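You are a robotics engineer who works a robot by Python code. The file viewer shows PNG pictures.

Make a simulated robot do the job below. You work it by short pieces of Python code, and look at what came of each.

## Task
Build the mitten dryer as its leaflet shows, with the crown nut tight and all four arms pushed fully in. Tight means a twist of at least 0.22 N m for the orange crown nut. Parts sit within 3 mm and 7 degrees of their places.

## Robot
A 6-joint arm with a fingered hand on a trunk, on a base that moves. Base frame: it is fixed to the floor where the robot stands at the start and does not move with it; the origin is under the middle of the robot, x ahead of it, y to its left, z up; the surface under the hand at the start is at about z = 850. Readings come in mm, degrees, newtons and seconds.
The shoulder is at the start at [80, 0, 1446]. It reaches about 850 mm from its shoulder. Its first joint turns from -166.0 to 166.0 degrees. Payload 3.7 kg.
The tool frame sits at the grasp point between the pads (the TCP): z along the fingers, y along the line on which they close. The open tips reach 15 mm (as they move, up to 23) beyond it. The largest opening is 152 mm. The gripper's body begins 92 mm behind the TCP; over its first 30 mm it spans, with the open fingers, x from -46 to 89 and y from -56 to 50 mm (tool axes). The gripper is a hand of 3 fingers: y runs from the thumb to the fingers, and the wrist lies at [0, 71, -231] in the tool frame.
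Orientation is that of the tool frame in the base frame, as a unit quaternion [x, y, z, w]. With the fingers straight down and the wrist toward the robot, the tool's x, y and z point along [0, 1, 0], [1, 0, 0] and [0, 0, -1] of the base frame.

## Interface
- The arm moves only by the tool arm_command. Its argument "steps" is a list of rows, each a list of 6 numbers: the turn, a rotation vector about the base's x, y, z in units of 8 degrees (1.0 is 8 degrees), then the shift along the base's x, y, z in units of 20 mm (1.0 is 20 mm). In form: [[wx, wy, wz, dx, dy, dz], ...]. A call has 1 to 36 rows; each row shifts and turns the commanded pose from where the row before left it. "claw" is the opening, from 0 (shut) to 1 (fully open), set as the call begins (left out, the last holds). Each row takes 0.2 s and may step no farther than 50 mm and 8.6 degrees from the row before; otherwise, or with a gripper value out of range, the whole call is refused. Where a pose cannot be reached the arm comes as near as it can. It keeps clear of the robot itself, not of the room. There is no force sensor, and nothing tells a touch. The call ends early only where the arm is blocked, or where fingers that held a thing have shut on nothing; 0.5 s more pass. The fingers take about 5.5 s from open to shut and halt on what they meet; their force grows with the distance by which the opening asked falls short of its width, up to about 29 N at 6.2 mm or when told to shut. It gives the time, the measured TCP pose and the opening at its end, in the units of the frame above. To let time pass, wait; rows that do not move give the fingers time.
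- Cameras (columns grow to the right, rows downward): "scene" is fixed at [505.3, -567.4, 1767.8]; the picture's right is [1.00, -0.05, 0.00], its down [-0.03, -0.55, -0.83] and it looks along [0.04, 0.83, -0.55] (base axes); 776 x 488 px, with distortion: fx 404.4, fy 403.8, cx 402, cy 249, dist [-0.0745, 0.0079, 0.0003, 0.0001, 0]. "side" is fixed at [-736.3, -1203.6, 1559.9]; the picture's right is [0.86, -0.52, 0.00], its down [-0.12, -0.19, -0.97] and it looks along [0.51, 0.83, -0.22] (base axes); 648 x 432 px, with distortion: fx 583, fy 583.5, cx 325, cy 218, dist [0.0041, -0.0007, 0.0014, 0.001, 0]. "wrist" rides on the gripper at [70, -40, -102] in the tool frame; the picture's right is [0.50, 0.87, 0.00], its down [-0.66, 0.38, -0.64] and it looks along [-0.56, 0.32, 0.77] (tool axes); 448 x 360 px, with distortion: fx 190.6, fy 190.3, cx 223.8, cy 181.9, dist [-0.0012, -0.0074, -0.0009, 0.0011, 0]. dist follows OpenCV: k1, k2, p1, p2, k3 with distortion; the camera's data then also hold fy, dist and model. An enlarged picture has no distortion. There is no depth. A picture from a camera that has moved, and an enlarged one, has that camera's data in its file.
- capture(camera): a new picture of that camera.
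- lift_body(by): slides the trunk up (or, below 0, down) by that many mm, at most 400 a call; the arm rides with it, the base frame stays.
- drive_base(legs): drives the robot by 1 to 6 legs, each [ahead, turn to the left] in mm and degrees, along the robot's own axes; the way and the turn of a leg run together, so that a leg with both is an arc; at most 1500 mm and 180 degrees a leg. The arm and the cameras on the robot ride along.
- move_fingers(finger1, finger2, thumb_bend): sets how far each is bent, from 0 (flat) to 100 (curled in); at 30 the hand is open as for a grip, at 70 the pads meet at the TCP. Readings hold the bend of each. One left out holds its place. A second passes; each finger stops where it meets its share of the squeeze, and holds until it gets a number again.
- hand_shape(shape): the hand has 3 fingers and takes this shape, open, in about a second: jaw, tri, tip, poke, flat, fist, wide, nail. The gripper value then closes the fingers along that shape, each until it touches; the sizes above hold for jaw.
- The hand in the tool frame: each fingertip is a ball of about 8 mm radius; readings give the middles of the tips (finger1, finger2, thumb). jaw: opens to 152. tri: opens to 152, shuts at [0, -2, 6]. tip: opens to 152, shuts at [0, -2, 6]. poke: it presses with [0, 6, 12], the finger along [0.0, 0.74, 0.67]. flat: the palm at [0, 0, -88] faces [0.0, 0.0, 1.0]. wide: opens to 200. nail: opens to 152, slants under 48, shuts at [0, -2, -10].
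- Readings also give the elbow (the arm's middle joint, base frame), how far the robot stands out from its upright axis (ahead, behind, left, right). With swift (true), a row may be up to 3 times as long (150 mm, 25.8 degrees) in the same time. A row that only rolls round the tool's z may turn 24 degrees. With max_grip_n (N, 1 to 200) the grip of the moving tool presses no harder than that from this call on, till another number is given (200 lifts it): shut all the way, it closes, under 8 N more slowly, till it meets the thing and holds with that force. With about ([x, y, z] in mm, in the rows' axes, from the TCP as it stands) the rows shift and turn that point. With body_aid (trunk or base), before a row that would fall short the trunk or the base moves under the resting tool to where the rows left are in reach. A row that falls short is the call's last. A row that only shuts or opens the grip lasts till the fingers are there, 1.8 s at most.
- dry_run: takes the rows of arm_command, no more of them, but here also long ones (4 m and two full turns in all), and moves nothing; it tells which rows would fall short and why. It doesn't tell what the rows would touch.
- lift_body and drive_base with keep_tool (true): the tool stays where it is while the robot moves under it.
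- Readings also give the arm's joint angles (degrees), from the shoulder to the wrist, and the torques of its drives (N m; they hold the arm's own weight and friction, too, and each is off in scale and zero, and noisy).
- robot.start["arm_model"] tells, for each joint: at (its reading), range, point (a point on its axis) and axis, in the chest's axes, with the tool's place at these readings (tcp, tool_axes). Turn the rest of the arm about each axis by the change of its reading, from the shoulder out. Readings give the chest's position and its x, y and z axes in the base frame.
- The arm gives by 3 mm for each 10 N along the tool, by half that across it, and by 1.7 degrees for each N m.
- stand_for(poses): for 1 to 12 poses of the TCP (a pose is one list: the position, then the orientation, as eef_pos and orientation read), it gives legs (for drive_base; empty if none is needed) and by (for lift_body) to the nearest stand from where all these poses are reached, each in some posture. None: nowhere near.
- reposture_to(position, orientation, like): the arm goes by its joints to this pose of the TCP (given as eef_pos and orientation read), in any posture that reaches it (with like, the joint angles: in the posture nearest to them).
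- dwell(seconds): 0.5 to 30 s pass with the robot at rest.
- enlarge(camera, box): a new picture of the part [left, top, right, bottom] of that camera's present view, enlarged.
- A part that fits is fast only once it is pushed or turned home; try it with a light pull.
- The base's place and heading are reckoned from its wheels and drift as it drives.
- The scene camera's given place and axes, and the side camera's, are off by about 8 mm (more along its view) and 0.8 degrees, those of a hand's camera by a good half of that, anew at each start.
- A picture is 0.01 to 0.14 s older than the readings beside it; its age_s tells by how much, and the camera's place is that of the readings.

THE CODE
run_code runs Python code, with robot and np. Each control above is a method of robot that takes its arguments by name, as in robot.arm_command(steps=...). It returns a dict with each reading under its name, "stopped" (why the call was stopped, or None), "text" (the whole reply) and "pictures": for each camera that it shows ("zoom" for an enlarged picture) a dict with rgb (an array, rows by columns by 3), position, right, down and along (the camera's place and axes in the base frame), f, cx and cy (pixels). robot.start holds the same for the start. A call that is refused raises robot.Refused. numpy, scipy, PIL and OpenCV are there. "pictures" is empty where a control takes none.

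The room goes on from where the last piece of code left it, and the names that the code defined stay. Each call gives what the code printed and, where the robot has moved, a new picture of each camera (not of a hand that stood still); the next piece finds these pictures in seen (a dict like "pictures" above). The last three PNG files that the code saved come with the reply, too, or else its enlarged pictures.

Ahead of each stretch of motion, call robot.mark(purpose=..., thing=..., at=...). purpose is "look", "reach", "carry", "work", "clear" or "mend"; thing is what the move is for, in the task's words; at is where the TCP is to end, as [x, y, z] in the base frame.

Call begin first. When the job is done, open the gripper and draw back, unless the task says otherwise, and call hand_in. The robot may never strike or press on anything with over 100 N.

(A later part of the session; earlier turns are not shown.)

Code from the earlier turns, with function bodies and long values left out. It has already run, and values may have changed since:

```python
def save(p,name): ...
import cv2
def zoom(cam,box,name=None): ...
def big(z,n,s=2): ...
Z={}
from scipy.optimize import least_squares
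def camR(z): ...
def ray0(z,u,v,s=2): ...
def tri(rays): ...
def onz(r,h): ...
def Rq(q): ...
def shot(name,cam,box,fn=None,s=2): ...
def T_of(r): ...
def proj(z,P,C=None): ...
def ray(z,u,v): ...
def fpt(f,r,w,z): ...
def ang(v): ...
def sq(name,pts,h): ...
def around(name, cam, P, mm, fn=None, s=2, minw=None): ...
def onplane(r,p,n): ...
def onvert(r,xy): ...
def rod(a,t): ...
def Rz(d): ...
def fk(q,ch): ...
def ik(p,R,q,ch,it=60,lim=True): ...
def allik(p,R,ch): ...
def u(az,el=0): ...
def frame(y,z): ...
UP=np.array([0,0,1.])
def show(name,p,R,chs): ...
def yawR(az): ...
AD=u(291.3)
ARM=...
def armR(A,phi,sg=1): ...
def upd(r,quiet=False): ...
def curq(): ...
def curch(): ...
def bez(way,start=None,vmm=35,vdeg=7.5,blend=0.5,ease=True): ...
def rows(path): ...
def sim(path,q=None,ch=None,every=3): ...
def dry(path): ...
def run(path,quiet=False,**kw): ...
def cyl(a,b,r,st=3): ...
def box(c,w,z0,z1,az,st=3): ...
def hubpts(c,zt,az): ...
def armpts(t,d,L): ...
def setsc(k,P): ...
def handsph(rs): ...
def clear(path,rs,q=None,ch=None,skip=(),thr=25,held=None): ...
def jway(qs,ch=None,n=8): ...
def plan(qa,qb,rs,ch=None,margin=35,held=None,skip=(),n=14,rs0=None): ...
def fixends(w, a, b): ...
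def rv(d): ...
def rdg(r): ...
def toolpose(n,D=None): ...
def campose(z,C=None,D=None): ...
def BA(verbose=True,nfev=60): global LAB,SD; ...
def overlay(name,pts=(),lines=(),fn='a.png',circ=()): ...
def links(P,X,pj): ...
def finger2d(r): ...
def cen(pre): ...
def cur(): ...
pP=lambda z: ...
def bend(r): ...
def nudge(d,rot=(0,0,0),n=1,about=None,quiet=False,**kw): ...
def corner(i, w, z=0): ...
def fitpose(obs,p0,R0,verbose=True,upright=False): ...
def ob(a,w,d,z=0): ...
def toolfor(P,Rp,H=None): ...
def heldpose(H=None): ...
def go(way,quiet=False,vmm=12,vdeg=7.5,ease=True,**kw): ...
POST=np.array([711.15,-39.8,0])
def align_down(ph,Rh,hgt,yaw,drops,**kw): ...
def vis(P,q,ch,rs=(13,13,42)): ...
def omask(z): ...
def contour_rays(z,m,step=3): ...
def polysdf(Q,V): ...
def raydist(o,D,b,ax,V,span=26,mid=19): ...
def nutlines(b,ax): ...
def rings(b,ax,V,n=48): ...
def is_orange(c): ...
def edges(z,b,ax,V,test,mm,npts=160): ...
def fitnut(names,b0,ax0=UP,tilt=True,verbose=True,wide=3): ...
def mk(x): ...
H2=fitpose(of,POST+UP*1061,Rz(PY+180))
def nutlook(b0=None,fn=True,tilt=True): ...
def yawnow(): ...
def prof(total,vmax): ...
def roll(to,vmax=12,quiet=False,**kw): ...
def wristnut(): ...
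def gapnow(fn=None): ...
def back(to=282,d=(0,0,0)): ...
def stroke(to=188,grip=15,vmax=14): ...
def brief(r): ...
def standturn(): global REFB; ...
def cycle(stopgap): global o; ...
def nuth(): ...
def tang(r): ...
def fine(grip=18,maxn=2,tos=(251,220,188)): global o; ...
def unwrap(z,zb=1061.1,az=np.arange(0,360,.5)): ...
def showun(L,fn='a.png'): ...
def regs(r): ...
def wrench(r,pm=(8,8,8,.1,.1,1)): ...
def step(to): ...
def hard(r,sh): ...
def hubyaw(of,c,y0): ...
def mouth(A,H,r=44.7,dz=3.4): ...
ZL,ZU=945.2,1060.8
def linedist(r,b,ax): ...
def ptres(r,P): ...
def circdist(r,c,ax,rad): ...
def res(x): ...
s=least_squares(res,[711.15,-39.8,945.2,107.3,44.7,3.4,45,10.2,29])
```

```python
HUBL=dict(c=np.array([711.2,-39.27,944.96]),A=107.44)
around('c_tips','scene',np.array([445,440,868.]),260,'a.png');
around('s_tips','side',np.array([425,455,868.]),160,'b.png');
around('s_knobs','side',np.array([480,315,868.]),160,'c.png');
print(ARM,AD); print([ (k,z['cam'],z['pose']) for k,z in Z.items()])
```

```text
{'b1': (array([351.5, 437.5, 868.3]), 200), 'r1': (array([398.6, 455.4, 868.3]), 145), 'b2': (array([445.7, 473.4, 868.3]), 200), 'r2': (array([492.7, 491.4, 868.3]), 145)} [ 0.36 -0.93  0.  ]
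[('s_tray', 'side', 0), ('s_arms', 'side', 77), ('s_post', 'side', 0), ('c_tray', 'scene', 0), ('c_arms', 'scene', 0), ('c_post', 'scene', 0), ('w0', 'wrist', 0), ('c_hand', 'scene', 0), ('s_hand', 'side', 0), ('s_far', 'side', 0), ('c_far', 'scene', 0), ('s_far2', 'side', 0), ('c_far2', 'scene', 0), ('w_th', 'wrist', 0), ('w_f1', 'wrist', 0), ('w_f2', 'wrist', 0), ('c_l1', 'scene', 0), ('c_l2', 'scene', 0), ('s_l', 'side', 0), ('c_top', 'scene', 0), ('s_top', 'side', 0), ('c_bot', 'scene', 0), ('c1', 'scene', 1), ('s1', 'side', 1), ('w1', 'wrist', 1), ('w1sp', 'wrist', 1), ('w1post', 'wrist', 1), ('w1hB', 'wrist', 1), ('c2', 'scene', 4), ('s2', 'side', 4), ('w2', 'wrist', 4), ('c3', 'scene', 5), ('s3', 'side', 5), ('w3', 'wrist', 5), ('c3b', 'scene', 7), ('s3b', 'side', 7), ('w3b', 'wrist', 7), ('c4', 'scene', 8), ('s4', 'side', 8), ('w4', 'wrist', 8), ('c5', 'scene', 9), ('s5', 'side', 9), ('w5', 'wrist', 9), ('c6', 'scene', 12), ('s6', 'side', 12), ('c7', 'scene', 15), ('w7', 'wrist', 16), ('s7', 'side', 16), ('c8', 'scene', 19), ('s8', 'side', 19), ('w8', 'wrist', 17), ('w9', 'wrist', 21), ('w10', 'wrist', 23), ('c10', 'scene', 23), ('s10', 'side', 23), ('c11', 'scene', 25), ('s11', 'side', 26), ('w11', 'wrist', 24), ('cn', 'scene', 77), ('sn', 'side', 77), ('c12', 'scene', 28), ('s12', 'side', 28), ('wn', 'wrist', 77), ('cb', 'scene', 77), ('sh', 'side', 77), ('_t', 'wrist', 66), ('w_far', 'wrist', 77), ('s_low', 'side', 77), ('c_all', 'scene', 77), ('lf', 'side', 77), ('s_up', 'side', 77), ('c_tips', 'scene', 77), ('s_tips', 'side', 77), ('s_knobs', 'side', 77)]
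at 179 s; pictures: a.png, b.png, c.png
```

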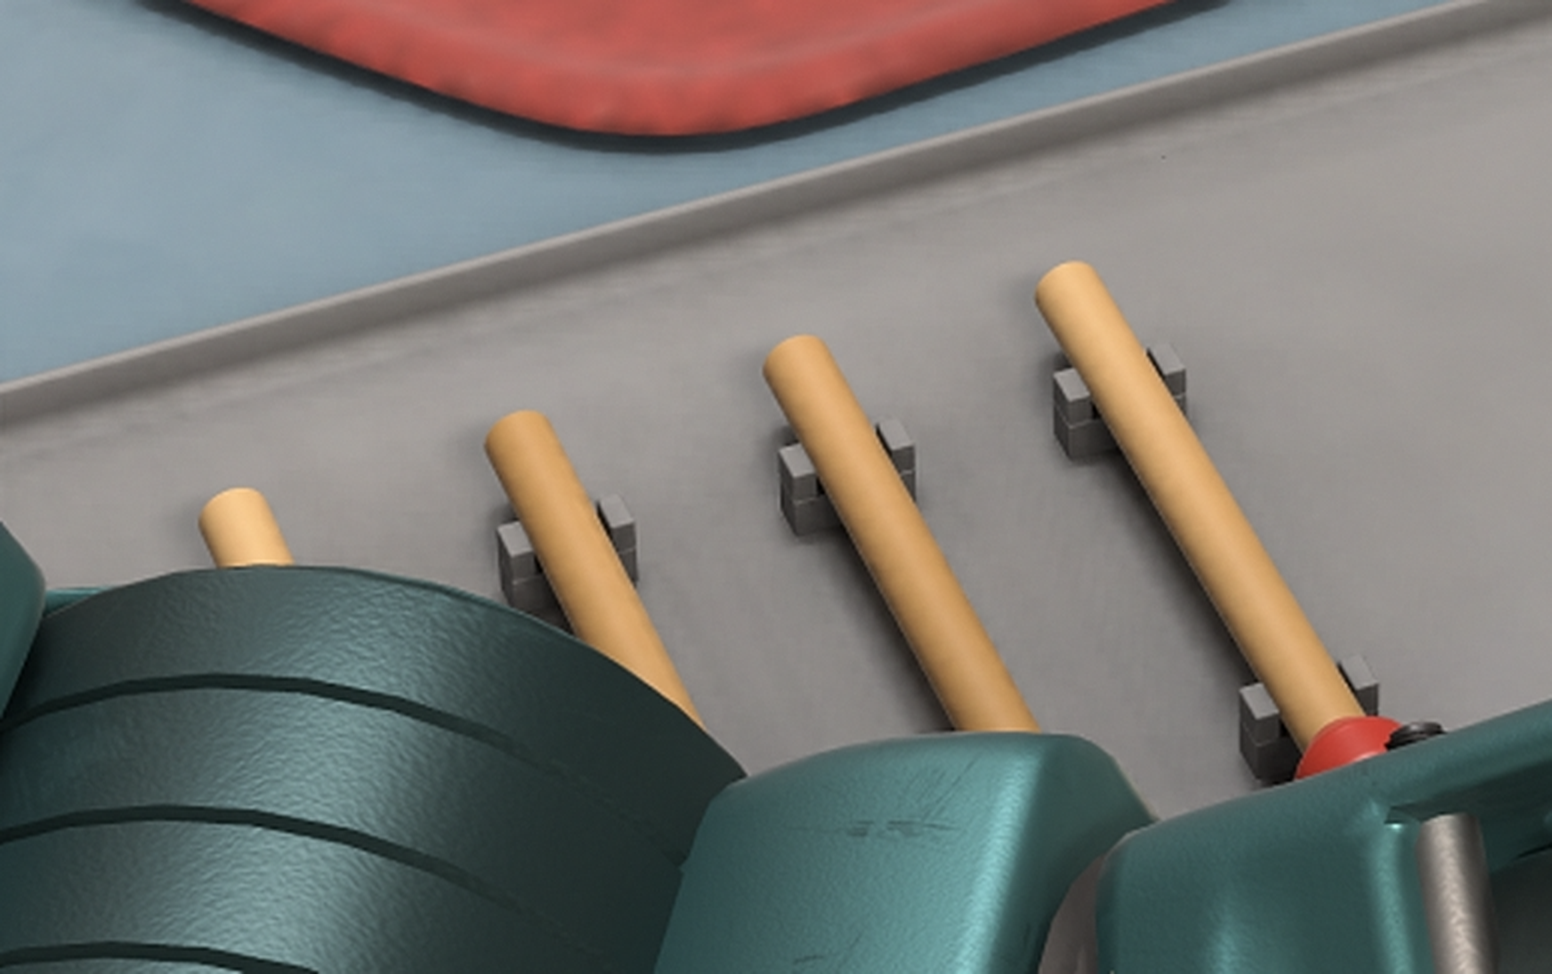

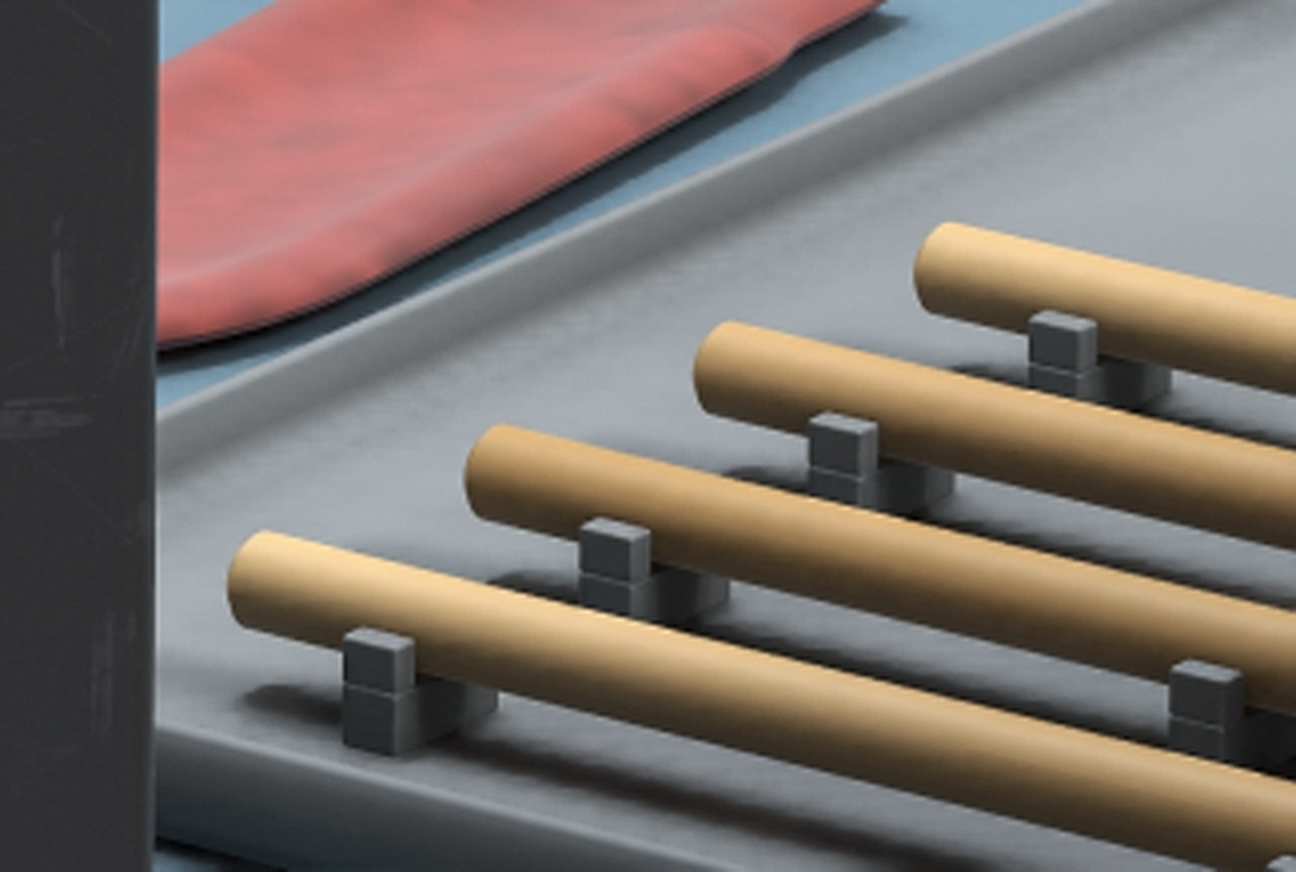

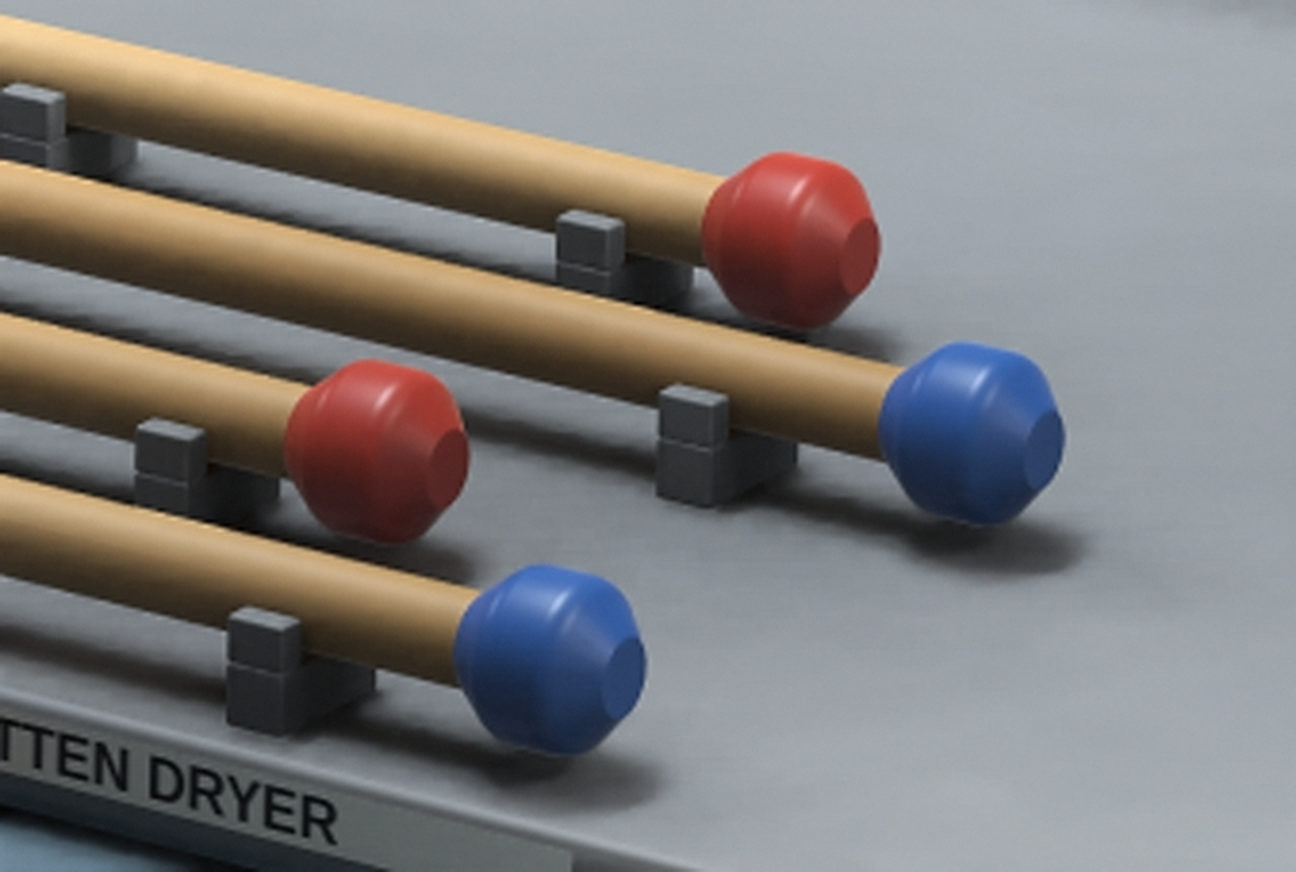

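```python
def hsv(I):
    h=cv2.cvtColor((np.clip(I,0,255)/255).astype(np.float32)[None],cv2.COLOR_RGB2HSV)[0]; return h[:,0],h[:,1],h[:,2]
def armtest(col):
    def t(I):
        h,s,v=hsv(I); w=(h>24)&(h<48)&(s>.25)&(s<.8)&(v>.15)
        return w|(((h>208)&(h<235)&(s>.45)) if col=='b' else (((h<12)|(h>345))&(s>.45)))
    return t
def armV(L,r=6.,k=(21.5,7,13,7,11,4.5)): return np.array([(0,0),(r-1.2,0),(r,1.2),(r,L-k[0]),(k[1],L-k[0]),(k[4],L-k[2]),(k[4],L-k[3]),(k[5],L),(0,L)],float)
def rayd(o,D,b,ax,V):
    w=o-b; da=D@ax; t0=(da*(w@ax)-D@w)/(1-da**2); h0=np.clip(w@ax+t0*da,0,V[-1,1]); t0=((b+ax*h0[:,None]-o)*D).sum(1)
    P=w+D[:,None,:]*(t0[:,None]+np.linspace(-13,13,53))[...,None]; h=P@ax; r=np.linalg.norm(P-h[...,None]*ax,axis=-1)
    return polysdf(np.stack([r,h],-1),V).min(1),h0
def armedges(z,b,ax,V,test,mm,npts=300):
    # outline points of the model, then the nearest colour edge along the normal
    o,R=campose(z); hs=np.unique(np.r_[V[1:-1,1]]); V2=V
    dep=lambda h:(b+ax*h-o)@R[:,2]
    if dep(V[-1,1])<45:
        hm=min((dep(0)-45)/(dep(0)-dep(1)),V[3,1]); V2=np.array([V[0],V[1],V[2],(V[2,0],hm),(0,hm)])
    return edges(z,b,ax,V2,test,mm,npts)
def fitarm(names,b,ax,L,col,freeL=False,mms=(4,2,1),prior=None,wts=None,quiet=False,k=None):
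    b=np.array(b,float); ax=np.array(ax,float); test=armtest(col)
    for mm in mms:
        E=[(n,armedges(Z[n],b,ax,armV(L),test,mm)) for n in names]; E=[(n,e) for n,e in E if e is not None]
        e1=np.cross(ax,UP+[.01,0,0]); e1/=np.linalg.norm(e1); e2=np.cross(e1,ax)
        def un(x):
            a=ax+(e1*x[3]+e2*x[4])/100; return b+x[:3],a/np.linalg.norm(a),L+(x[5] if freeL else 0)
        def res(x):
            bb,a,l=un(x); return np.r_[np.concatenate([rayd(*e,bb,a,armV(l))[0]*(wts or {}).get(n,1) for n,e in E]),x*.02]
        s=least_squares(res,np.zeros(6),loss='cauchy',f_scale=max(.15,mm/6),diff_step=None); b,ax,L=un(s.x)
    if not quiet:
        out=[]
        for n,e in E:
            d,h=rayd(*e,b,ax,armV(L)); g=np.abs(d)<.5; out.append('%s %d/%d rms%.2f mean%.2f tip%d knob%d'%(n,g.sum(),len(d),d[g].std(),d[g].mean(),(g&(h<1.5)).sum(),(g&(h>L-20)).sum()))
        print('arm tip',b.round(2),'az %.2f el %.2f L %.1f'%(ang(ax),np.degrees(np.arcsin(ax[2])),L),out)
    return b,ax,L
def showarm(n,b,ax,L,fn,extra=()):
    overlay(n,lines=[r for r in rings(b,ax,armV(L)) if ((r-campose(Z[n])[0])@campose(Z[n])[1][:,2]).min()>10]+list(extra),fn=fn)
AF={}
for k,(t,L) in ARM.items():
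    AF[k]=fitarm(['c_arms','c_tips','s_arms','s_tips','s_knobs'],t,AD,L,k[0],freeL=True)
showarm('s_knobs',*AF['b2'],'a.png'); showarm('s_tips',*AF['b2'],'b.png'); showarm('c_arms',*AF['b2'],'c.png')
```

```text
arm tip [353.15 435.77 868.63] az -68.91 el -0.16 L 200.1 ['c_arms 120/147 rms0.17 mean-0.08 tip12 knob0', 'c_tips 51/53 rms0.09 mean-0.03 tip26 knob0', 's_arms 269/280 rms0.13 mean-0.09 tip12 knob36', 's_tips 258/258 rms0.07 mean-0.06 tip17 knob0', 's_knobs 221/247 rms0.13 mean-0.04 tip0 knob58']
arm tip [399.81 453.79 868.54] az -68.84 el -0.21 L 145.1 ['c_arms 277/300 rms0.16 mean-0.07 tip20 knob51', 'c_tips 128/134 rms0.09 mean-0.03 tip21 knob0', 's_arms 260/278 rms0.15 mean-0.08 tip17 knob45', 's_tips 255/255 rms0.07 mean-0.06 tip20 knob0', 's_knobs 199/226 rms0.15 mean-0.03 tip0 knob68']
arm tip [446.41 471.75 868.47] az -68.82 el -0.17 L 200.0 ['c_arms 266/287 rms0.12 mean-0.06 tip15 knob28', 'c_tips 172/178 rms0.08 mean-0.01 tip20 knob0', 's_arms 267/280 rms0.15 mean-0.09 tip12 knob35', 's_tips 257/257 rms0.07 mean-0.05 tip25 knob0', 's_knobs 250/265 rms0.10 mean-0.05 tip0 knob36']
arm tip [492.98 489.63 868.43] az -68.82 el -0.13 L 145.0 ['c_arms 262/300 rms0.18 mean-0.10 tip17 knob51', 'c_tips 230/238 rms0.11 mean-0.05 tip21 knob2', 's_arms 255/279 rms0.15 mean-0.04 tip16 knob43', 's_tips 239/239 rms0.07 mean-0.03 tip37 knob0', 's_knobs 237/249 rms0.12 mean-0.02 tip0 knob41']
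at 179 s; pictures: a.png, b.png, c.png
```

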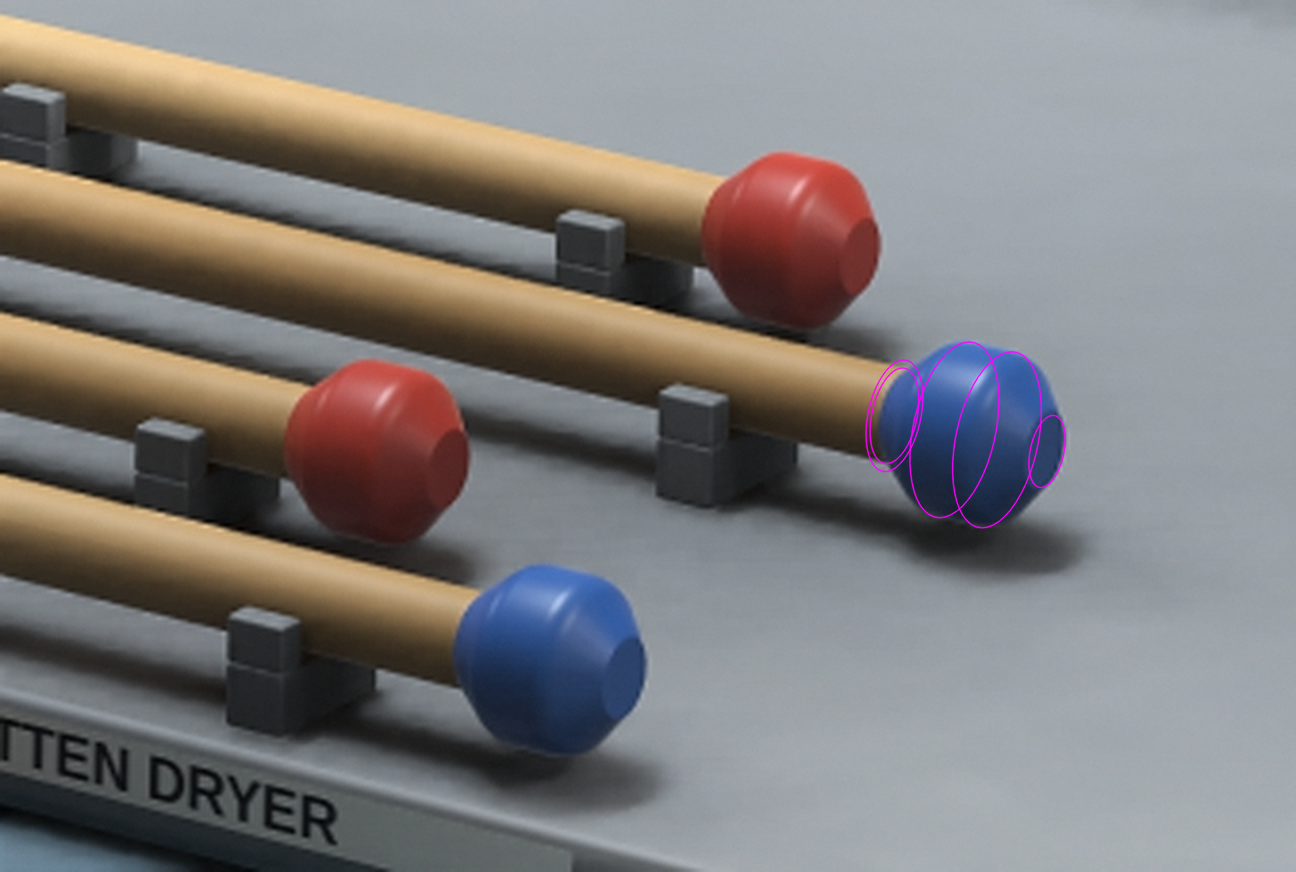

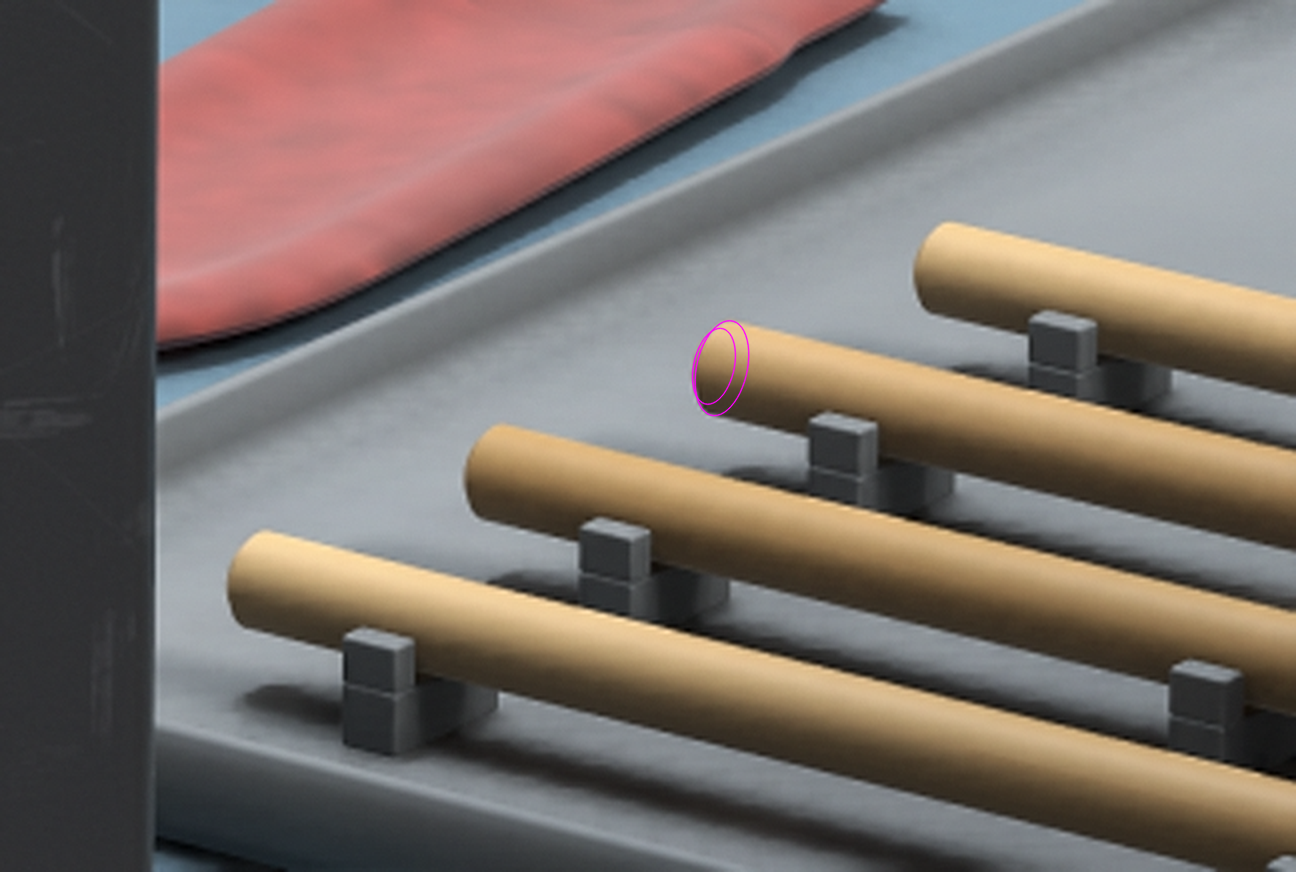

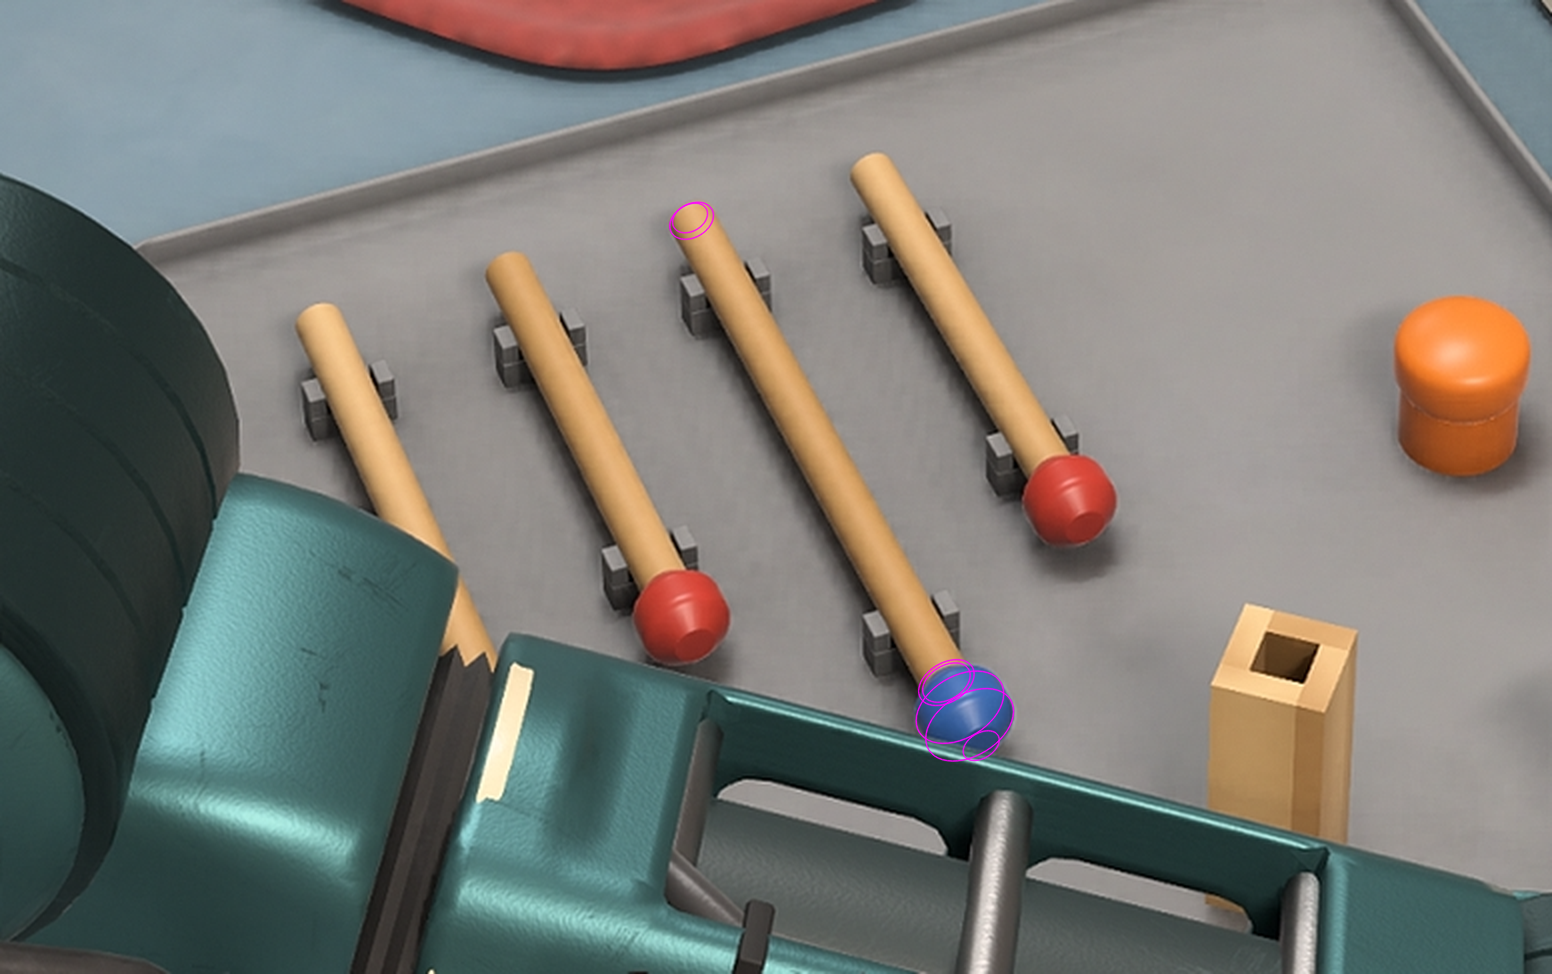

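```python
def armV(L,r=5.97,k=(20,6.6,13,7,11,4.5)): return np.array([(0,0),(r-1.1,0),(r,1.1),(r,L-k[0]),(k[1],L-k[0]),(k[4],L-k[2]),(k[4],L-k[3]),(k[5],L),(0,L)],float)
AD=u(291.17)
for k in ARM:
    t=AF[k][0].copy(); t[2]=868.3; ARM[k]=(t,ARM[k][1]); setsc(k,armpts(t,AD,ARM[k][1]))
def fithub(obs,c0,A0):
    def res(x):
        c=x[:3];A=x[3]; out=[]
        for n,kind,a,h,uv in obs:
            P=c+u(A+a)*18*2**.5-UP*h if kind=='c' else c+u(A+a)*44.67-UP*3.2
            out+=list(ptres(ray(n,*uv),P))
        return np.array(out)
    s=least_squares(res,np.r_[c0,A0]); print('hub',s.x.round(2),'max res',np.abs(s.fun).max().round(2)); return dict(c=s.x[:3],A=s.x[3])
HUBU=fithub([('s_up','c',-45,0,(434,350)),('s_up','c',45,0,(731,408)),('s_up','c',135,0,(868,346)),('s_up','c',-45,45.8,(407,730)),('s_up','c',45,45.8,(701,794)),('s_up','c',135,45.8,(843,729)),('s_up','m',0,0,(470,452)),
 ('c_all','c',45,0,(766,336)),('c_all','c',45,45.8,(736,505)),('c_all','c',135,45.8,(924,453)),('c_all','m',0,0,(572,299))],[711,-40,1060.8],194)
setsc('hub2',hubpts(HUBU['c'],HUBU['c'][2],HUBU['A']))
def sock(H,a): A=(H['A']+a)%360; return H['c']+u(A)*44.67-UP*3.2,u(A,45),A
SK={'L':(HUBL,0),'R':(HUBL,180),'N':(HUBU,0),'F':(HUBU,180)}
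GO=np.array([0,-4.,6.])
def inspose(k,phi,g,out=-30,sg=1):
    m,d,A=sock(*SK[k]); R=armR(A,phi,sg); return m+d*(out+g)-R@GO,R
def pickpose(k,g,sg=1,up=0):
    R=yawR(201.17 if sg>0 else 21.17); return ARM[k][0]+AD*g-R@GO+UP*up,R
for zc in (1300,1409):
    ch=(61.8,0,zc,0)
    for k in ARM:
        for sg_ in(1,-1): print(zc,k,sg_,[q.round().astype(int).tolist() for q in allik(*pickpose(k,90 if k[0]=='b' else 70,sg_),ch)])
ch=(61.8,0,1300,0)
for k in SK:
    for phi in range(-135,136,15):
        P=inspose(k,phi,90 if k in'LR' else 70)
        for q in allik(*P,ch):
            print(k,phi,q.round().astype(int),'vis',vis(sock(*SK[k])[0],q,ch,(16,16,16)),end=' '); clear([P],(28,28,28),q,ch,thr=22)
```

```text
hub [ 711.12  -39.53 1060.55  194.13] max res 0.36
1300 b1 1 [[-62, 17, 108, -25, -92, -148]]
1300 b1 -1 []
1300 r1 1 [[-59, 25, 95, -23, -87, -147]]
1300 r1 -1 []
1300 b2 1 [[-53, 30, 87, -20, -81, -151]]
1300 b2 -1 []
1300 r2 1 [[-52, 39, 69, -20, -73, -149]]
1300 r2 -1 []
1409 b1 1 [[-62, 12, 90, -26, -72, -138]]
1409 b1 -1 []
1409 r1 1 [[-59, 21, 77, -26, -67, -138]]
1409 r1 -1 []
1409 b2 1 [[-53, 27, 67, -23, -61, -142]]
1409 b2 -1 []
1409 r2 1 [[-52, 40, 43, -25, -51, -138], [-52, 40, 43, 155, 51, 42]]
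1409 r2 -1 []
L -135 [ -10    4   81  156   -9 -111] vis [252, 86] clear: {'table': (2.4, 'fore', 0), 'hub1': (18.6, 'f2', 0)}
L -135 [-10   4  81 -24   9  69] vis [252, 86] clear: {'table': (2.4, 'fore', 0), 'hub1': (18.6, 'f2', 0)}
L -120 [ -1   0  94  63 -26 -18] vis [97, 70] clear: {'hub1': (18.6, 'f2', 0)}
L -120 [  -1    0   94 -117   26  162] vis [97, 70] clear: {'hub1': (18.6, 'f2', 0)}
L -105 [  7   2 102  54 -53  -8] vis [91, 49] clear: {'hub1': (18.6, 'f2', 0)}
L -105 [   7    2  102 -126   53  172] vis [91, 49] clear: {'hub1': (18.6, 'f2', 0)}
L -90 [ 13   9 104  53 -77  -3] vis [78, 26] clear: {'hub1': (18.7, 'f2', 0), 'spacer': (18.4, 'f2', 0)}
L -75 [ 16  18 100  54 -98  -1] vis [58, 12] clear: {'post': (20.6, 'f2', 0), 'hub1': (18.8, 'f2', 0), 'spacer': (11.2, 'f2', 0)}
L -60 [  17   29   90   54 -114   -1] vis [33, 19] clear: {'post': (11.3, 'f2', 0), 'hub1': (18.9, 'f2', 0), 'spacer': (1.3, 'f2', 0), 'hub2': (18.6, 'f2', 0)}
R -15 [ -4  48  63 -34 -73 155] vis [73, 98] clear: {'post': (-18.4, 'body', 0), 'hub1': (19.1, 'f2', 0), 'spacer': (-9.0, 'f2', 0), 'hub2': (-29.0, 'body', 0), 'nut': (-29.4, 'body', 0)}
R 0 [ -2  37  84 -22 -68 145] vis [59, 93] clear: {'post': (-37.3, 'body', 0), 'hub1': (19.1, 'f2', 0), 'spacer': (3.5, 'f2', 0), 'hub2': (-25.5, 'body', 0), 'nut': (-35.9, 'body', 0)}
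R 15 [  3  27  97  -6 -59 135] vis [47, 83] clear: {'post': (-21.0, 'body', 0), 'hub1': (19.0, 'f2', 0), 'spacer': (12.6, 'body', 0), 'hub2': (-33.4, 'body', 0), 'nut': (-22.4, 'body', 0)}
R 30 [  9  20 102  16 -48 119] vis [38, 66] clear: {'post': (1.0, 'th', 0), 'hub1': (18.9, 'f2', 0), 'spacer': (19.3, 'th', 0), 'hub2': (-20.3, 'body', 0), 'nut': (-9.3, 'body', 0)}
R 30 [   9   20  102 -164   48  -61] vis [38, 66] clear: {'post': (1.0, 'th', 0), 'hub1': (18.9, 'f2', 0), 'spacer': (19.3, 'th', 0), 'hub2': (-20.3, 'body', 0), 'nut': (-9.3, 'body', 0)}
R 45 [ 17  16 100  50 -42  91] vis [38, 40] clear: {'post': (14.6, 'th', 0), 'hub1': (18.9, 'f2', 0), 'spacer': (19.1, 'th', 0), 'hub2': (-9.9, 'body', 0), 'nut': (14.3, 'th', 0)}
R 45 [  17   16  100 -130   42  -89] vis [38, 40] clear: {'post': (14.6, 'th', 0), 'hub1': (18.9, 'f2', 0), 'spacer': (19.1, 'th', 0), 'hub2': (-9.9, 'body', 0), 'nut': (14.3, 'th', 0)}
R 60 [ 24  16  91  85 -49  60] vis [26, 12] clear: {'hub1': (18.8, 'f2', 0), 'spacer': (19.6, 'th', 0), 'hub2': (10.1, 'th', 0)}
R 60 [  24   16   91  -95   49 -120] vis [26, 12] clear: {'hub1': (18.8, 'f2', 0), 'spacer': (19.6, 'th', 0), 'hub2': (10.1, 'th', 0)}
R 75 [ 29  20  74 107 -65  39] vis [25, -19] clear: {'hub1': (18.7, 'f2', 0), 'hub2': (19.4, 'th', 0)}
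R 90 [ 32  32  44 119 -88  20] vis [38, -36] clear: {'hub1': (18.6, 'f2', 0)}
N 30 [ -15   65   36  -79 -107 -144] vis [90, 145] clear: {'hub2': (7.5, 'f2', 0)}
N 45 [ -19   53   55  -89  -99 -153] vis [95, 146] clear: {'hub2': (7.5, 'f2', 0), 'nut': (20.7, 'th', 0)}
N 60 [ -21   42   68  -97  -88 -155] vis [102, 147] clear: {'hub2': (7.4, 'f2', 0), 'nut': (19.7, 'th', 0)}
N 75 [ -23   31   77 -104  -76 -153] vis [110, 114] clear: {'hub2': (7.3, 'f2', 0), 'nut': (20.6, 'th', 0)}
N 90 [ -22   22   84 -113  -63 -147] vis [142, 113] clear: {'hub2': (7.2, 'f2', 0)}
N 105 [-19  13  88  53  51  46] vis [145, 104] clear: {'hub2': (7.2, 'f2', 0)}
N 105 [ -19   13   88 -127  -51 -134] vis [145, 104] clear: {'hub2': (7.2, 'f2', 0)}
N 120 [ -12    7   89 -152  -43 -110] vis [147, 94] clear: {'hub2': (7.2, 'f2', 0)}
N 120 [-12   7  89  28  43  70] vis [147, 94] clear: {'hub2': (7.2, 'f2', 0)}
N 135 [ -3   4  87  -4  44 101] vis [147, 91] clear: {'hub2': (7.2, 'f2', 0)}
F -90 [-20  56  42 -58 -72 123] vis [238, 209] clear: {'post': (18.1, 'f2', 0), 'hub2': (7.7, 'f2', 0), 'nut': (4.7, 'f2', 0)}
F -75 [-18  47  70 -39 -77 103] vis [104, 174] clear: {'post': (13.0, 'f2', 0), 'hub2': (7.9, 'f2', 0), 'nut': (-0.7, 'f2', 0)}
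F -60 [-13  44  85 -19 -84  91] vis [92, 92] clear: {'post': (7.3, 'f2', 0), 'hub2': (7.9, 'f2', 0), 'nut': (-7.7, 'f2', 0)}
F -45 [ -6  43  94   1 -91  85] vis [83, 84] clear: {'post': (3.5, 'f2', 0), 'hub2': (7.8, 'f2', 0), 'nut': (-7.7, 'f2', 0)}
F -30 [  1  44  95  21 -97  81] vis [67, 71] clear: {'post': (3.8, 'f2', 0), 'hub2': (7.7, 'f2', 0), 'nut': (-9.1, 'f2', 0)}
F -15 [   9   47   90   41 -100   77] vis [43, 56] clear: {'post': (9.4, 'f2', 0), 'hub2': (7.7, 'f2', 0), 'nut': (-8.9, 'f2', 0)}
F 0 [  15   52   78   58 -103   71] vis [13, 38] clear: {'post': (18.8, 'f2', 0), 'hub2': (7.7, 'f2', 0), 'nut': (2.6, 'f2', 0)}
F 15 [  19   59   57   71 -106   60] vis [-24, 14] clear: {'hub2': (7.6, 'f2', 0), 'nut': (16.3, 'f2', 0)}
at 179 s; pictures: none, as the robot has not moved
```

```python
for k,n,uv in[('r2','s_knobs',(590,218)),('b2','s_knobs',(693,392)),('r1','s_knobs',(171,427)),('b1','s_tips',(378,637))]:
    P=onz(ray(n,*uv),869.3)-ARM[k][0]; print(k,P@AD,P@u(21.17))
for k,uv in[('r2',(1259,701)),('r2',(1358,671)),('r2',(1071,384))]:
    P=onz(ray('c_tips',*uv),869.3)-ARM[k][0]; print(k,P@AD,P@u(21.17))
print(np.round(finger2d(16),1),np.round(finger2d(24),1))
for zc in(1300,1260):
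  ch=(61.8,0,zc,0)
  for k,g,phis in[('F',76,(-105,-97,-90,-83,-75,5,10)),('R',110,(50,55,60,65)),('L',100,(-110,-100,-90)),('N',76,(60,75,90))]:
    for phi in phis:
        P=inspose(k,phi,g)
        for q in allik(*P,ch):
            if q[4]>0: continue
            q2,e=ik(*inspose(k,phi,g,20),q,ch); q3,e3=ik(*inspose(k,phi,g,7),q,ch)
            print(zc,k,phi,q.round().astype(int),q2.round().astype(int),round(e),'vis',vis(sock(*SK[k])[0],q,ch,(16,16,16)),vis(sock(*SK[k])[0],q3,ch,(16,16,16)),end=' '); clear([P],(24,24,24),q,ch,thr=32,skip=('post',))
```

```text
r2 111.3131869914827 -10.886258411011715
b2 156.05645707748872 -10.749877161729716
r1 111.16224896275406 -10.52676196532671
b1 25.91373803559658 -9.868514977121128
r2 110.63299226486855 -8.704225441691415
r2 110.50796511537933 8.942763423378425
r2 25.66563707372792 -8.598191522679551
[[ 40.  -98. ]
 [ 49.3 -40.9]
 [ 33.4  -8.9]
 [ 16.    6. ]] [[ 40.  -98. ]
 [ 53.5 -42.7]
 [ 40.6  -9.8]
 [ 24.    6. ]]
1300 F -90 [-20  57  40 -58 -72 124] [-20  78  15 -65 -62 141] 90 vis [226, 209] [144, 227] clear: {'hub2': (11.3, 'f2', 0), 'nut': (11.2, 'f2', 0)}
1300 F -83 [-19  52  56 -49 -74 113] [-19  63  38 -50 -70 117] 0 vis [217, 204] [124, 211] clear: {'hub2': (11.3, 'f2', 0), 'nut': (8.9, 'f2', 0)}
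1300 F -75 [-18  48  69 -39 -77 103] [-17  58  56 -39 -74 105] 0 vis [106, 201] [105, 207] clear: {'hub2': (11.4, 'f2', 0), 'nut': (5.6, 'f2', 0)}
1300 F 5 [  17   54   71   63 -103   68] [  15   64   58   61 -100   66] 0 vis [-9, 30] [-9, 49] clear: {'hub2': (11.1, 'f2', 0), 'nut': (7.2, 'f2', 0)}
1300 F 10 [  18   57   64   67 -105   65] [  16   67   49   65 -101   61] 0 vis [-25, 23] [-28, 45] clear: {'hub2': (11.1, 'f2', 0), 'nut': (12.5, 'f2', 0)}
1300 R 50 [ 21  17  98  62 -45  82] [ 25  23  97  61 -50  86] 0 vis [28, 35] [15, 43] clear: {'hub2': (11.4, 'body', 0), 'nut': (24.7, 'th', 0)}
1300 R 55 [ 24  17  95  73 -47  72] [ 27  23  94  72 -52  77] 0 vis [22, 26] [11, 26] clear: {'hub2': (18.6, 'body', 0), 'nut': (28.2, 'th', 0)}
1300 R 60 [ 26  18  91  84 -50  63] [ 29  23  90  82 -54  68] 0 vis [17, 17] [3, 5] clear: {'hub2': (25.0, 'th', 0), 'nut': (31.3, 'th', 0)}
1300 R 65 [ 28  19  86  93 -55  55] [ 31  24  85  90 -58  60] 0 vis [15, 2] [-2, -15] clear: {'hub2': (27.5, 'th', 0)}
1300 L -110 [  3   1 102  53 -44  -7] [ -3   0 111  41 -45   7] 0 vis [96, 61] [110, 84] clear: {'hub1': (28.5, 'f2', 0)}
1300 L -100 [  8   4 105  52 -61  -4] [  2   3 114  45 -63   7] 0 vis [89, 47] [103, 74] clear: {'hub1': (28.5, 'f2', 0), 'spacer': (31.9, 'f2', 0)}
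1300 L -90 [ 12   9 106  52 -78  -1] [  7   8 114  48 -79   8] 0 vis [79, 34] [93, 65] clear: {'hub1': (28.5, 'f2', 0), 'spacer': (27.7, 'f2', 0)}
1300 N 60 [ -21   41   70  -97  -88 -157] [ -22   37   86  -96  -87 -168] 0 vis [103, 117] [108, 124] clear: {'hub2': (10.9, 'f2', 0), 'nut': (25.8, 'th', 0)}
1300 N 75 [ -23   31   79 -104  -76 -155] [ -24   27   94 -101  -74 -166] 0 vis [105, 117] [109, 123] clear: {'hub2': (10.8, 'f2', 0), 'nut': (27.2, 'th', 0)}
1300 N 90 [ -22   21   86 -112  -63 -148] [ -23   17  100 -107  -60 -160] 0 vis [145, 107] [122, 105] clear: {'hub2': (10.6, 'f2', 0), 'nut': (29.9, 'th', 0)}
1260 F -90 [-20  58  47 -57 -76 117] [-20  79  15 -62 -66 133] 41 vis [286, 206] [215, 214] clear: {'hub2': (11.3, 'f2', 0), 'nut': (11.2, 'f2', 0)}
1260 F -83 [-19  54  61 -48 -78 108] [-19  65  43 -49 -74 112] 0 vis [244, 202] [124, 208] clear: {'hub2': (11.3, 'f2', 0), 'nut': (8.9, 'f2', 0)}
1260 F -75 [-18  51  72 -38 -82  99] [-17  61  58 -38 -78 102] 0 vis [106, 199] [105, 203] clear: {'hub2': (11.4, 'f2', 0), 'nut': (5.6, 'f2', 0)}
1260 F 5 [  17   58   71   64 -106   73] [  15   68   57   62 -102   69] 0 vis [-9, 22] [-9, 39] clear: {'hub2': (11.1, 'f2', 0), 'nut': (7.2, 'f2', 0)}
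1260 F 10 [  18   61   65   68 -106   69] [  16   71   49   66 -103   65] 0 vis [-25, 12] [-28, 34] clear: {'hub2': (11.1, 'f2', 0), 'nut': (12.5, 'f2', 0)}
1260 R 50 [ 21  20 103  56 -49  91] [ 25  26 101  56 -54  94] 0 vis [28, 35] [15, 43] clear: {'hub2': (11.4, 'body', 0), 'nut': (24.7, 'th', 0)}
1260 R 55 [ 24  19 101  67 -50  82] [ 27  26  99  66 -54  86] 0 vis [22, 26] [11, 26] clear: {'hub2': (18.6, 'body', 0), 'nut': (28.2, 'th', 0)}
1260 R 60 [ 26  20  97  77 -52  73] [ 29  26  95  76 -56  77] 0 vis [17, 17] [3, 5] clear: {'hub2': (25.0, 'th', 0), 'nut': (31.3, 'th', 0)}
1260 R 65 [ 28  20  93  87 -55  65] [ 31  26  91  86 -58  69] 0 vis [15, 2] [-2, -15] clear: {'hub2': (27.5, 'th', 0)}
1260 L -110 [  3   2 110  47 -49   2] [ -3   2 117  36 -52  15] 0 vis [96, 61] [111, 84] clear: {'hub1': (28.5, 'f2', 0)}
1260 L -100 [  8   6 112  49 -67   4] [  2   6 120  42 -69  14] 0 vis [89, 47] [103, 74] clear: {'hub1': (28.5, 'f2', 0), 'spacer': (31.9, 'f2', 0)}
1260 L -90 [ 12  11 112  51 -83   5] [  7  12 120  47 -85  15] 0 vis [79, 34] [93, 65] clear: {'hub1': (28.5, 'f2', 0), 'spacer': (27.7, 'f2', 0)}
1260 N 60 [ -21   43   75  -96  -87 -163] [ -22   41   89  -96  -86 -172] 10 vis [103, 117] [108, 124] clear: {'hub2': (10.9, 'f2', 0), 'nut': (25.8, 'th', 0)}
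1260 N 75 [ -23   33   85 -102  -74 -162] [ -24   30   98  -99  -73 -172] 5 vis [105, 117] [109, 123] clear: {'hub2': (10.8, 'f2', 0), 'nut': (27.2, 'th', 0)}
1260 N 90 [ -22   23   92 -108  -60 -157] [ -23   20  106 -102  -58 -169] 0 vis [145, 107] [122, 105] clear: {'hub2': (10.6, 'f2', 0), 'nut': (29.9, 'th', 0)}
at 179 s; pictures: none, as the robot has not moved
```

```python
for k,(t,L) in ARM.items():
    setsc('cr'+k,np.vstack([[t+AD*(s+a)+u(21.17)*b+UP*c for a in(-3.5,0,3.5) for b in np.linspace(-11,11,9) for c in(-12,-8,-4,1)] for s in(25.8,156 if L==200 else 110.8)]))
ch=(61.8,0,1300,0)
SEQ=[('R',55,110),('F',-85,76),('N',85,76),('L',-97,100)]
for k,phi,g in SEQ:
    P=inspose(k,phi,g); q=[q for q in allik(*P,ch) if q[4]<0][0]
    print(k,q.round(),end=' '); clear([inspose(k,phi,g,25),P,(P[0]-P[1][:,2]*40,P[1])],(24,24,24),q,ch,thr=70,skip=('post',))
    m,d,A=sock(*SK[k]); setsc('in'+k,armpts(m-d*30,d,200 if k in'LR' else 145))
for k in SK: setsc('in'+k,None)
p,R=cur(); print(p,ang(R[:,1]))
a=(p+UP*45,R); b=pickpose('b2',110,up=170)
qa,_=ik(*a,curq(),curch()); qb=[q for q in allik(*b,curch()) if q[4]<0][0]; print(qa,qb)
w=fixends(plan(qa,qb,(29,29,29),margin=40),a,b)
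path=bez(w,vmm=35,vdeg=8.3); print(len(path)); sim(path); clear(path,(29,29,29),thr=60)
```

```text
R [ 24.  17.  95.  73. -47.  72.] clear: {'hub1': (37.2, 'f2', 1), 'spacer': (39.2, 'th', 1), 'hub2': (18.1, 'th', 2), 'nut': (28.2, 'th', 1)}
F [-19.  53.  52. -52. -73. 115.] clear: {'spacer': (59.3, 'f2', 1), 'hub2': (11.3, 'f2', 1), 'nut': (9.5, 'f2', 1)}
N [ -23.   24.   84. -109.  -67. -151.] clear: {'spacer': (52.3, 'f2', 1), 'hub2': (10.6, 'f2', 1), 'nut': (28.7, 'th', 1)}
L [  9.   5. 106.  52. -66.  -3.] clear: {'hub1': (28.5, 'f2', 1), 'spacer': (30.7, 'f2', 1), 'hub2': (37.1, 'f2', 1), 'inN': (59.3, 'f2', 1)}
[ 711.51  -39.95 1093.1 ] -128.08495702831829
[  10.34   55.65   69.76   35.55 -101.62  132.68] [ -51.22   32.29   96.21  -18.78  -92.39 -156.9 ]
44
0 [ 712.  -40. 1093.] [ 10.  52.  68.  35. -97. 129.] e0.0 dq0 elb [ 427.  -52. 1226.] wr [ 668.  -96. 1324.]
3 [ 708.  -21. 1140.] [   8.   52.   78.   35. -104.  127.] e0.0 dq6 elb [ 430.  -39. 1228.] wr [ 651.  -69. 1369.]
6 [ 697.   21. 1143.] [   2.   44.   94.   35. -109.  110.] e0.0 dq6 elb [ 405.  -10. 1190.] wr [ 605.  -18. 1362.]
9 [ 682.   58. 1140.] [  -2.   36.  107.   34. -112.   91.] e0.0 dq7 elb [ 371.    9. 1154.] wr [ 556.   15. 1342.]
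12 [ 666.   91. 1132.] [  -5.   28.  115.   33. -112.   68.] e0.0 dq8 elb [ 331.   16. 1124.] wr [ 516.   31. 1312.]
15 [ 649.  121. 1122.] [  -6.   21.  119.   31. -111.   42.] e0.0 dq9 elb [ 294.   17. 1102.] wr [ 488.   37. 1281.]
18 [ 632.  151. 1111.] [  -7.   16.  120.   28. -109.   15.] e0.0 dq9 elb [ 268.   16. 1091.] wr [ 473.   40. 1255.]
21 [ 613.  181. 1100.] [  -8.   14.  119.   24. -107.  -11.] e0.0 dq9 elb [ 257.   16. 1086.] wr [ 470.   46. 1240.]
24 [ 593.  210. 1089.] [ -10.   15.  117.   19. -107.  -36.] e0.0 dq8 elb [ 260.   21. 1088.] wr [ 475.   59. 1236.]
27 [ 575.  236. 1081.] [ -13.   17.  115.   13. -107.  -59.] e0.0 dq8 elb [ 274.   32. 1094.] wr [ 485.   83. 1244.]
30 [ 558.  262. 1075.] [ -19.   21.  112.    6. -106.  -81.] e0.0 dq7 elb [ 291.   50. 1104.] wr [ 494.  119. 1258.]
33 [ 540.  289. 1069.] [ -25.   25.  109.   -1. -105. -101.] e0.0 dq7 elb [ 303.   77. 1116.] wr [ 494.  168. 1273.]
36 [ 520.  315. 1061.] [ -33.   29.  105.   -7. -102. -121.] e0.0 dq6 elb [ 304.  107. 1127.] wr [ 482.  225. 1282.]
39 [ 501.  341. 1052.] [ -42.   31.  101.  -13.  -98. -139.] e0.0 dq6 elb [ 294.  138. 1134.] wr [ 457.  284. 1282.]
42 [ 485.  364. 1045.] [ -50.   32.   97.  -18.  -93. -155.] e0.0 dq4 elb [ 277.  162. 1139.] wr [ 422.  335. 1276.]
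43 [ 482.  368. 1044.] [ -51.   32.   96.  -19.  -92. -157.] e0.0 dq2 elb [ 274.  166. 1139.] wr [ 416.  342. 1275.]
clear: {'post': (19.8, 'f2', 0), 'hub2': (18.7, 'f2', 0), 'nut': (3.7, 'f2', 0)}
at 179 s; pictures: none, as the robot has not moved
```

```python
GO=np.array([0,-5.5,6.])
a=(p+UP*50,R); b=pickpose('b2',110,up=150)
qa,_=ik(*a,curq(),curch()); qb=[q for q in allik(*b,curch()) if q[4]<0][0]
w=fixends(plan(qa,qb,(29,29,29),margin=40),a,b)
p1=bez(w[:10],vmm=35,vdeg=8.3); p1=[p1[0]]+p1; print(len(p1)); q1,e=sim(p1,every=8); clear(p1[3:],(30,30,30),thr=60); dry(p1)
ch2=(61.8,0.2,1299,0); p2=bez([(P-UP*110,Q) for P,Q in w[10:]],start=(w[9][0]-UP*110,w[9][1]),vmm=25,vdeg=8.3); sim(p2,q1,ch2,8); clear(p2,(25,25,25),q1,ch2,thr=70)
```

```text
30
0 [ 712.  -40. 1093.] [ 10.  52.  68.  35. -97. 129.] e0.0 dq0 elb [ 427.  -52. 1226.] wr [ 668.  -96. 1324.]
8 [ 693.   35. 1145.] [   1.   42.   98.   36. -110.  106.] e0.0 dq6 elb [ 398.   -3. 1181.] wr [ 591.   -6. 1360.]
16 [ 650.  122. 1120.] [  -6.   21.  119.   32. -111.   43.] e0.0 dq9 elb [ 297.   16. 1104.] wr [ 492.   37. 1281.]
24 [ 600.  201. 1086.] [  -9.   14.  117.   21. -107.  -27.] e0.0 dq8 elb [ 257.   19. 1086.] wr [ 475.   53. 1231.]
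29 [ 574.  237. 1071.] [ -14.   17.  113.   13. -106.  -59.] e0.0 dq3 elb [ 271.   31. 1093.] wr [ 487.   84. 1235.]
clear: {'post': (49.4, 'f1', 0), 'hub2': (56.0, 'f2', 0), 'nut': (22.2, 'f1', 0)}
dry: every row is in reach
fingertips at the last pose, as now bent (base frame): [[556.0, 253.0, 1073.0], [590.0, 242.0, 1082.0], [577.0, 231.0, 1051.0]]
0 [574. 237. 961.] [ -14.   17.  113.   13. -106.  -59.] e0.0 dq0 elb [271.  31. 983.] wr [ 487.   84. 1125.]
8 [532. 299. 942.] [ -28.   26.  106.   -3. -102. -108.] e0.0 dq6 elb [ 300.   86. 1007.] wr [ 493.  190. 1153.]
16 [483. 364. 915.] [ -50.   30.   95.  -18.  -90. -154.] e0.0 dq4 elb [ 272.  156. 1022.] wr [ 421.  335. 1147.]
17 [481. 367. 914.] [ -51.   30.   95.  -19.  -89. -156.] e0.0 dq2 elb [ 269.  159. 1023.] wr [ 415.  342. 1145.]
clear: {'table': (47.4, 'th', 17), 'r1': (32.2, 'f1', 17), 'b2': (29.9, 'f1', 17), 'r2': (32.0, 'th', 15), 'crr1': (39.6, 'f1', 17), 'crb2': (35.2, 'f1', 15), 'crr2': (35.6, 'th', 17)}
at 179 s; pictures: scene, wrist, side
```

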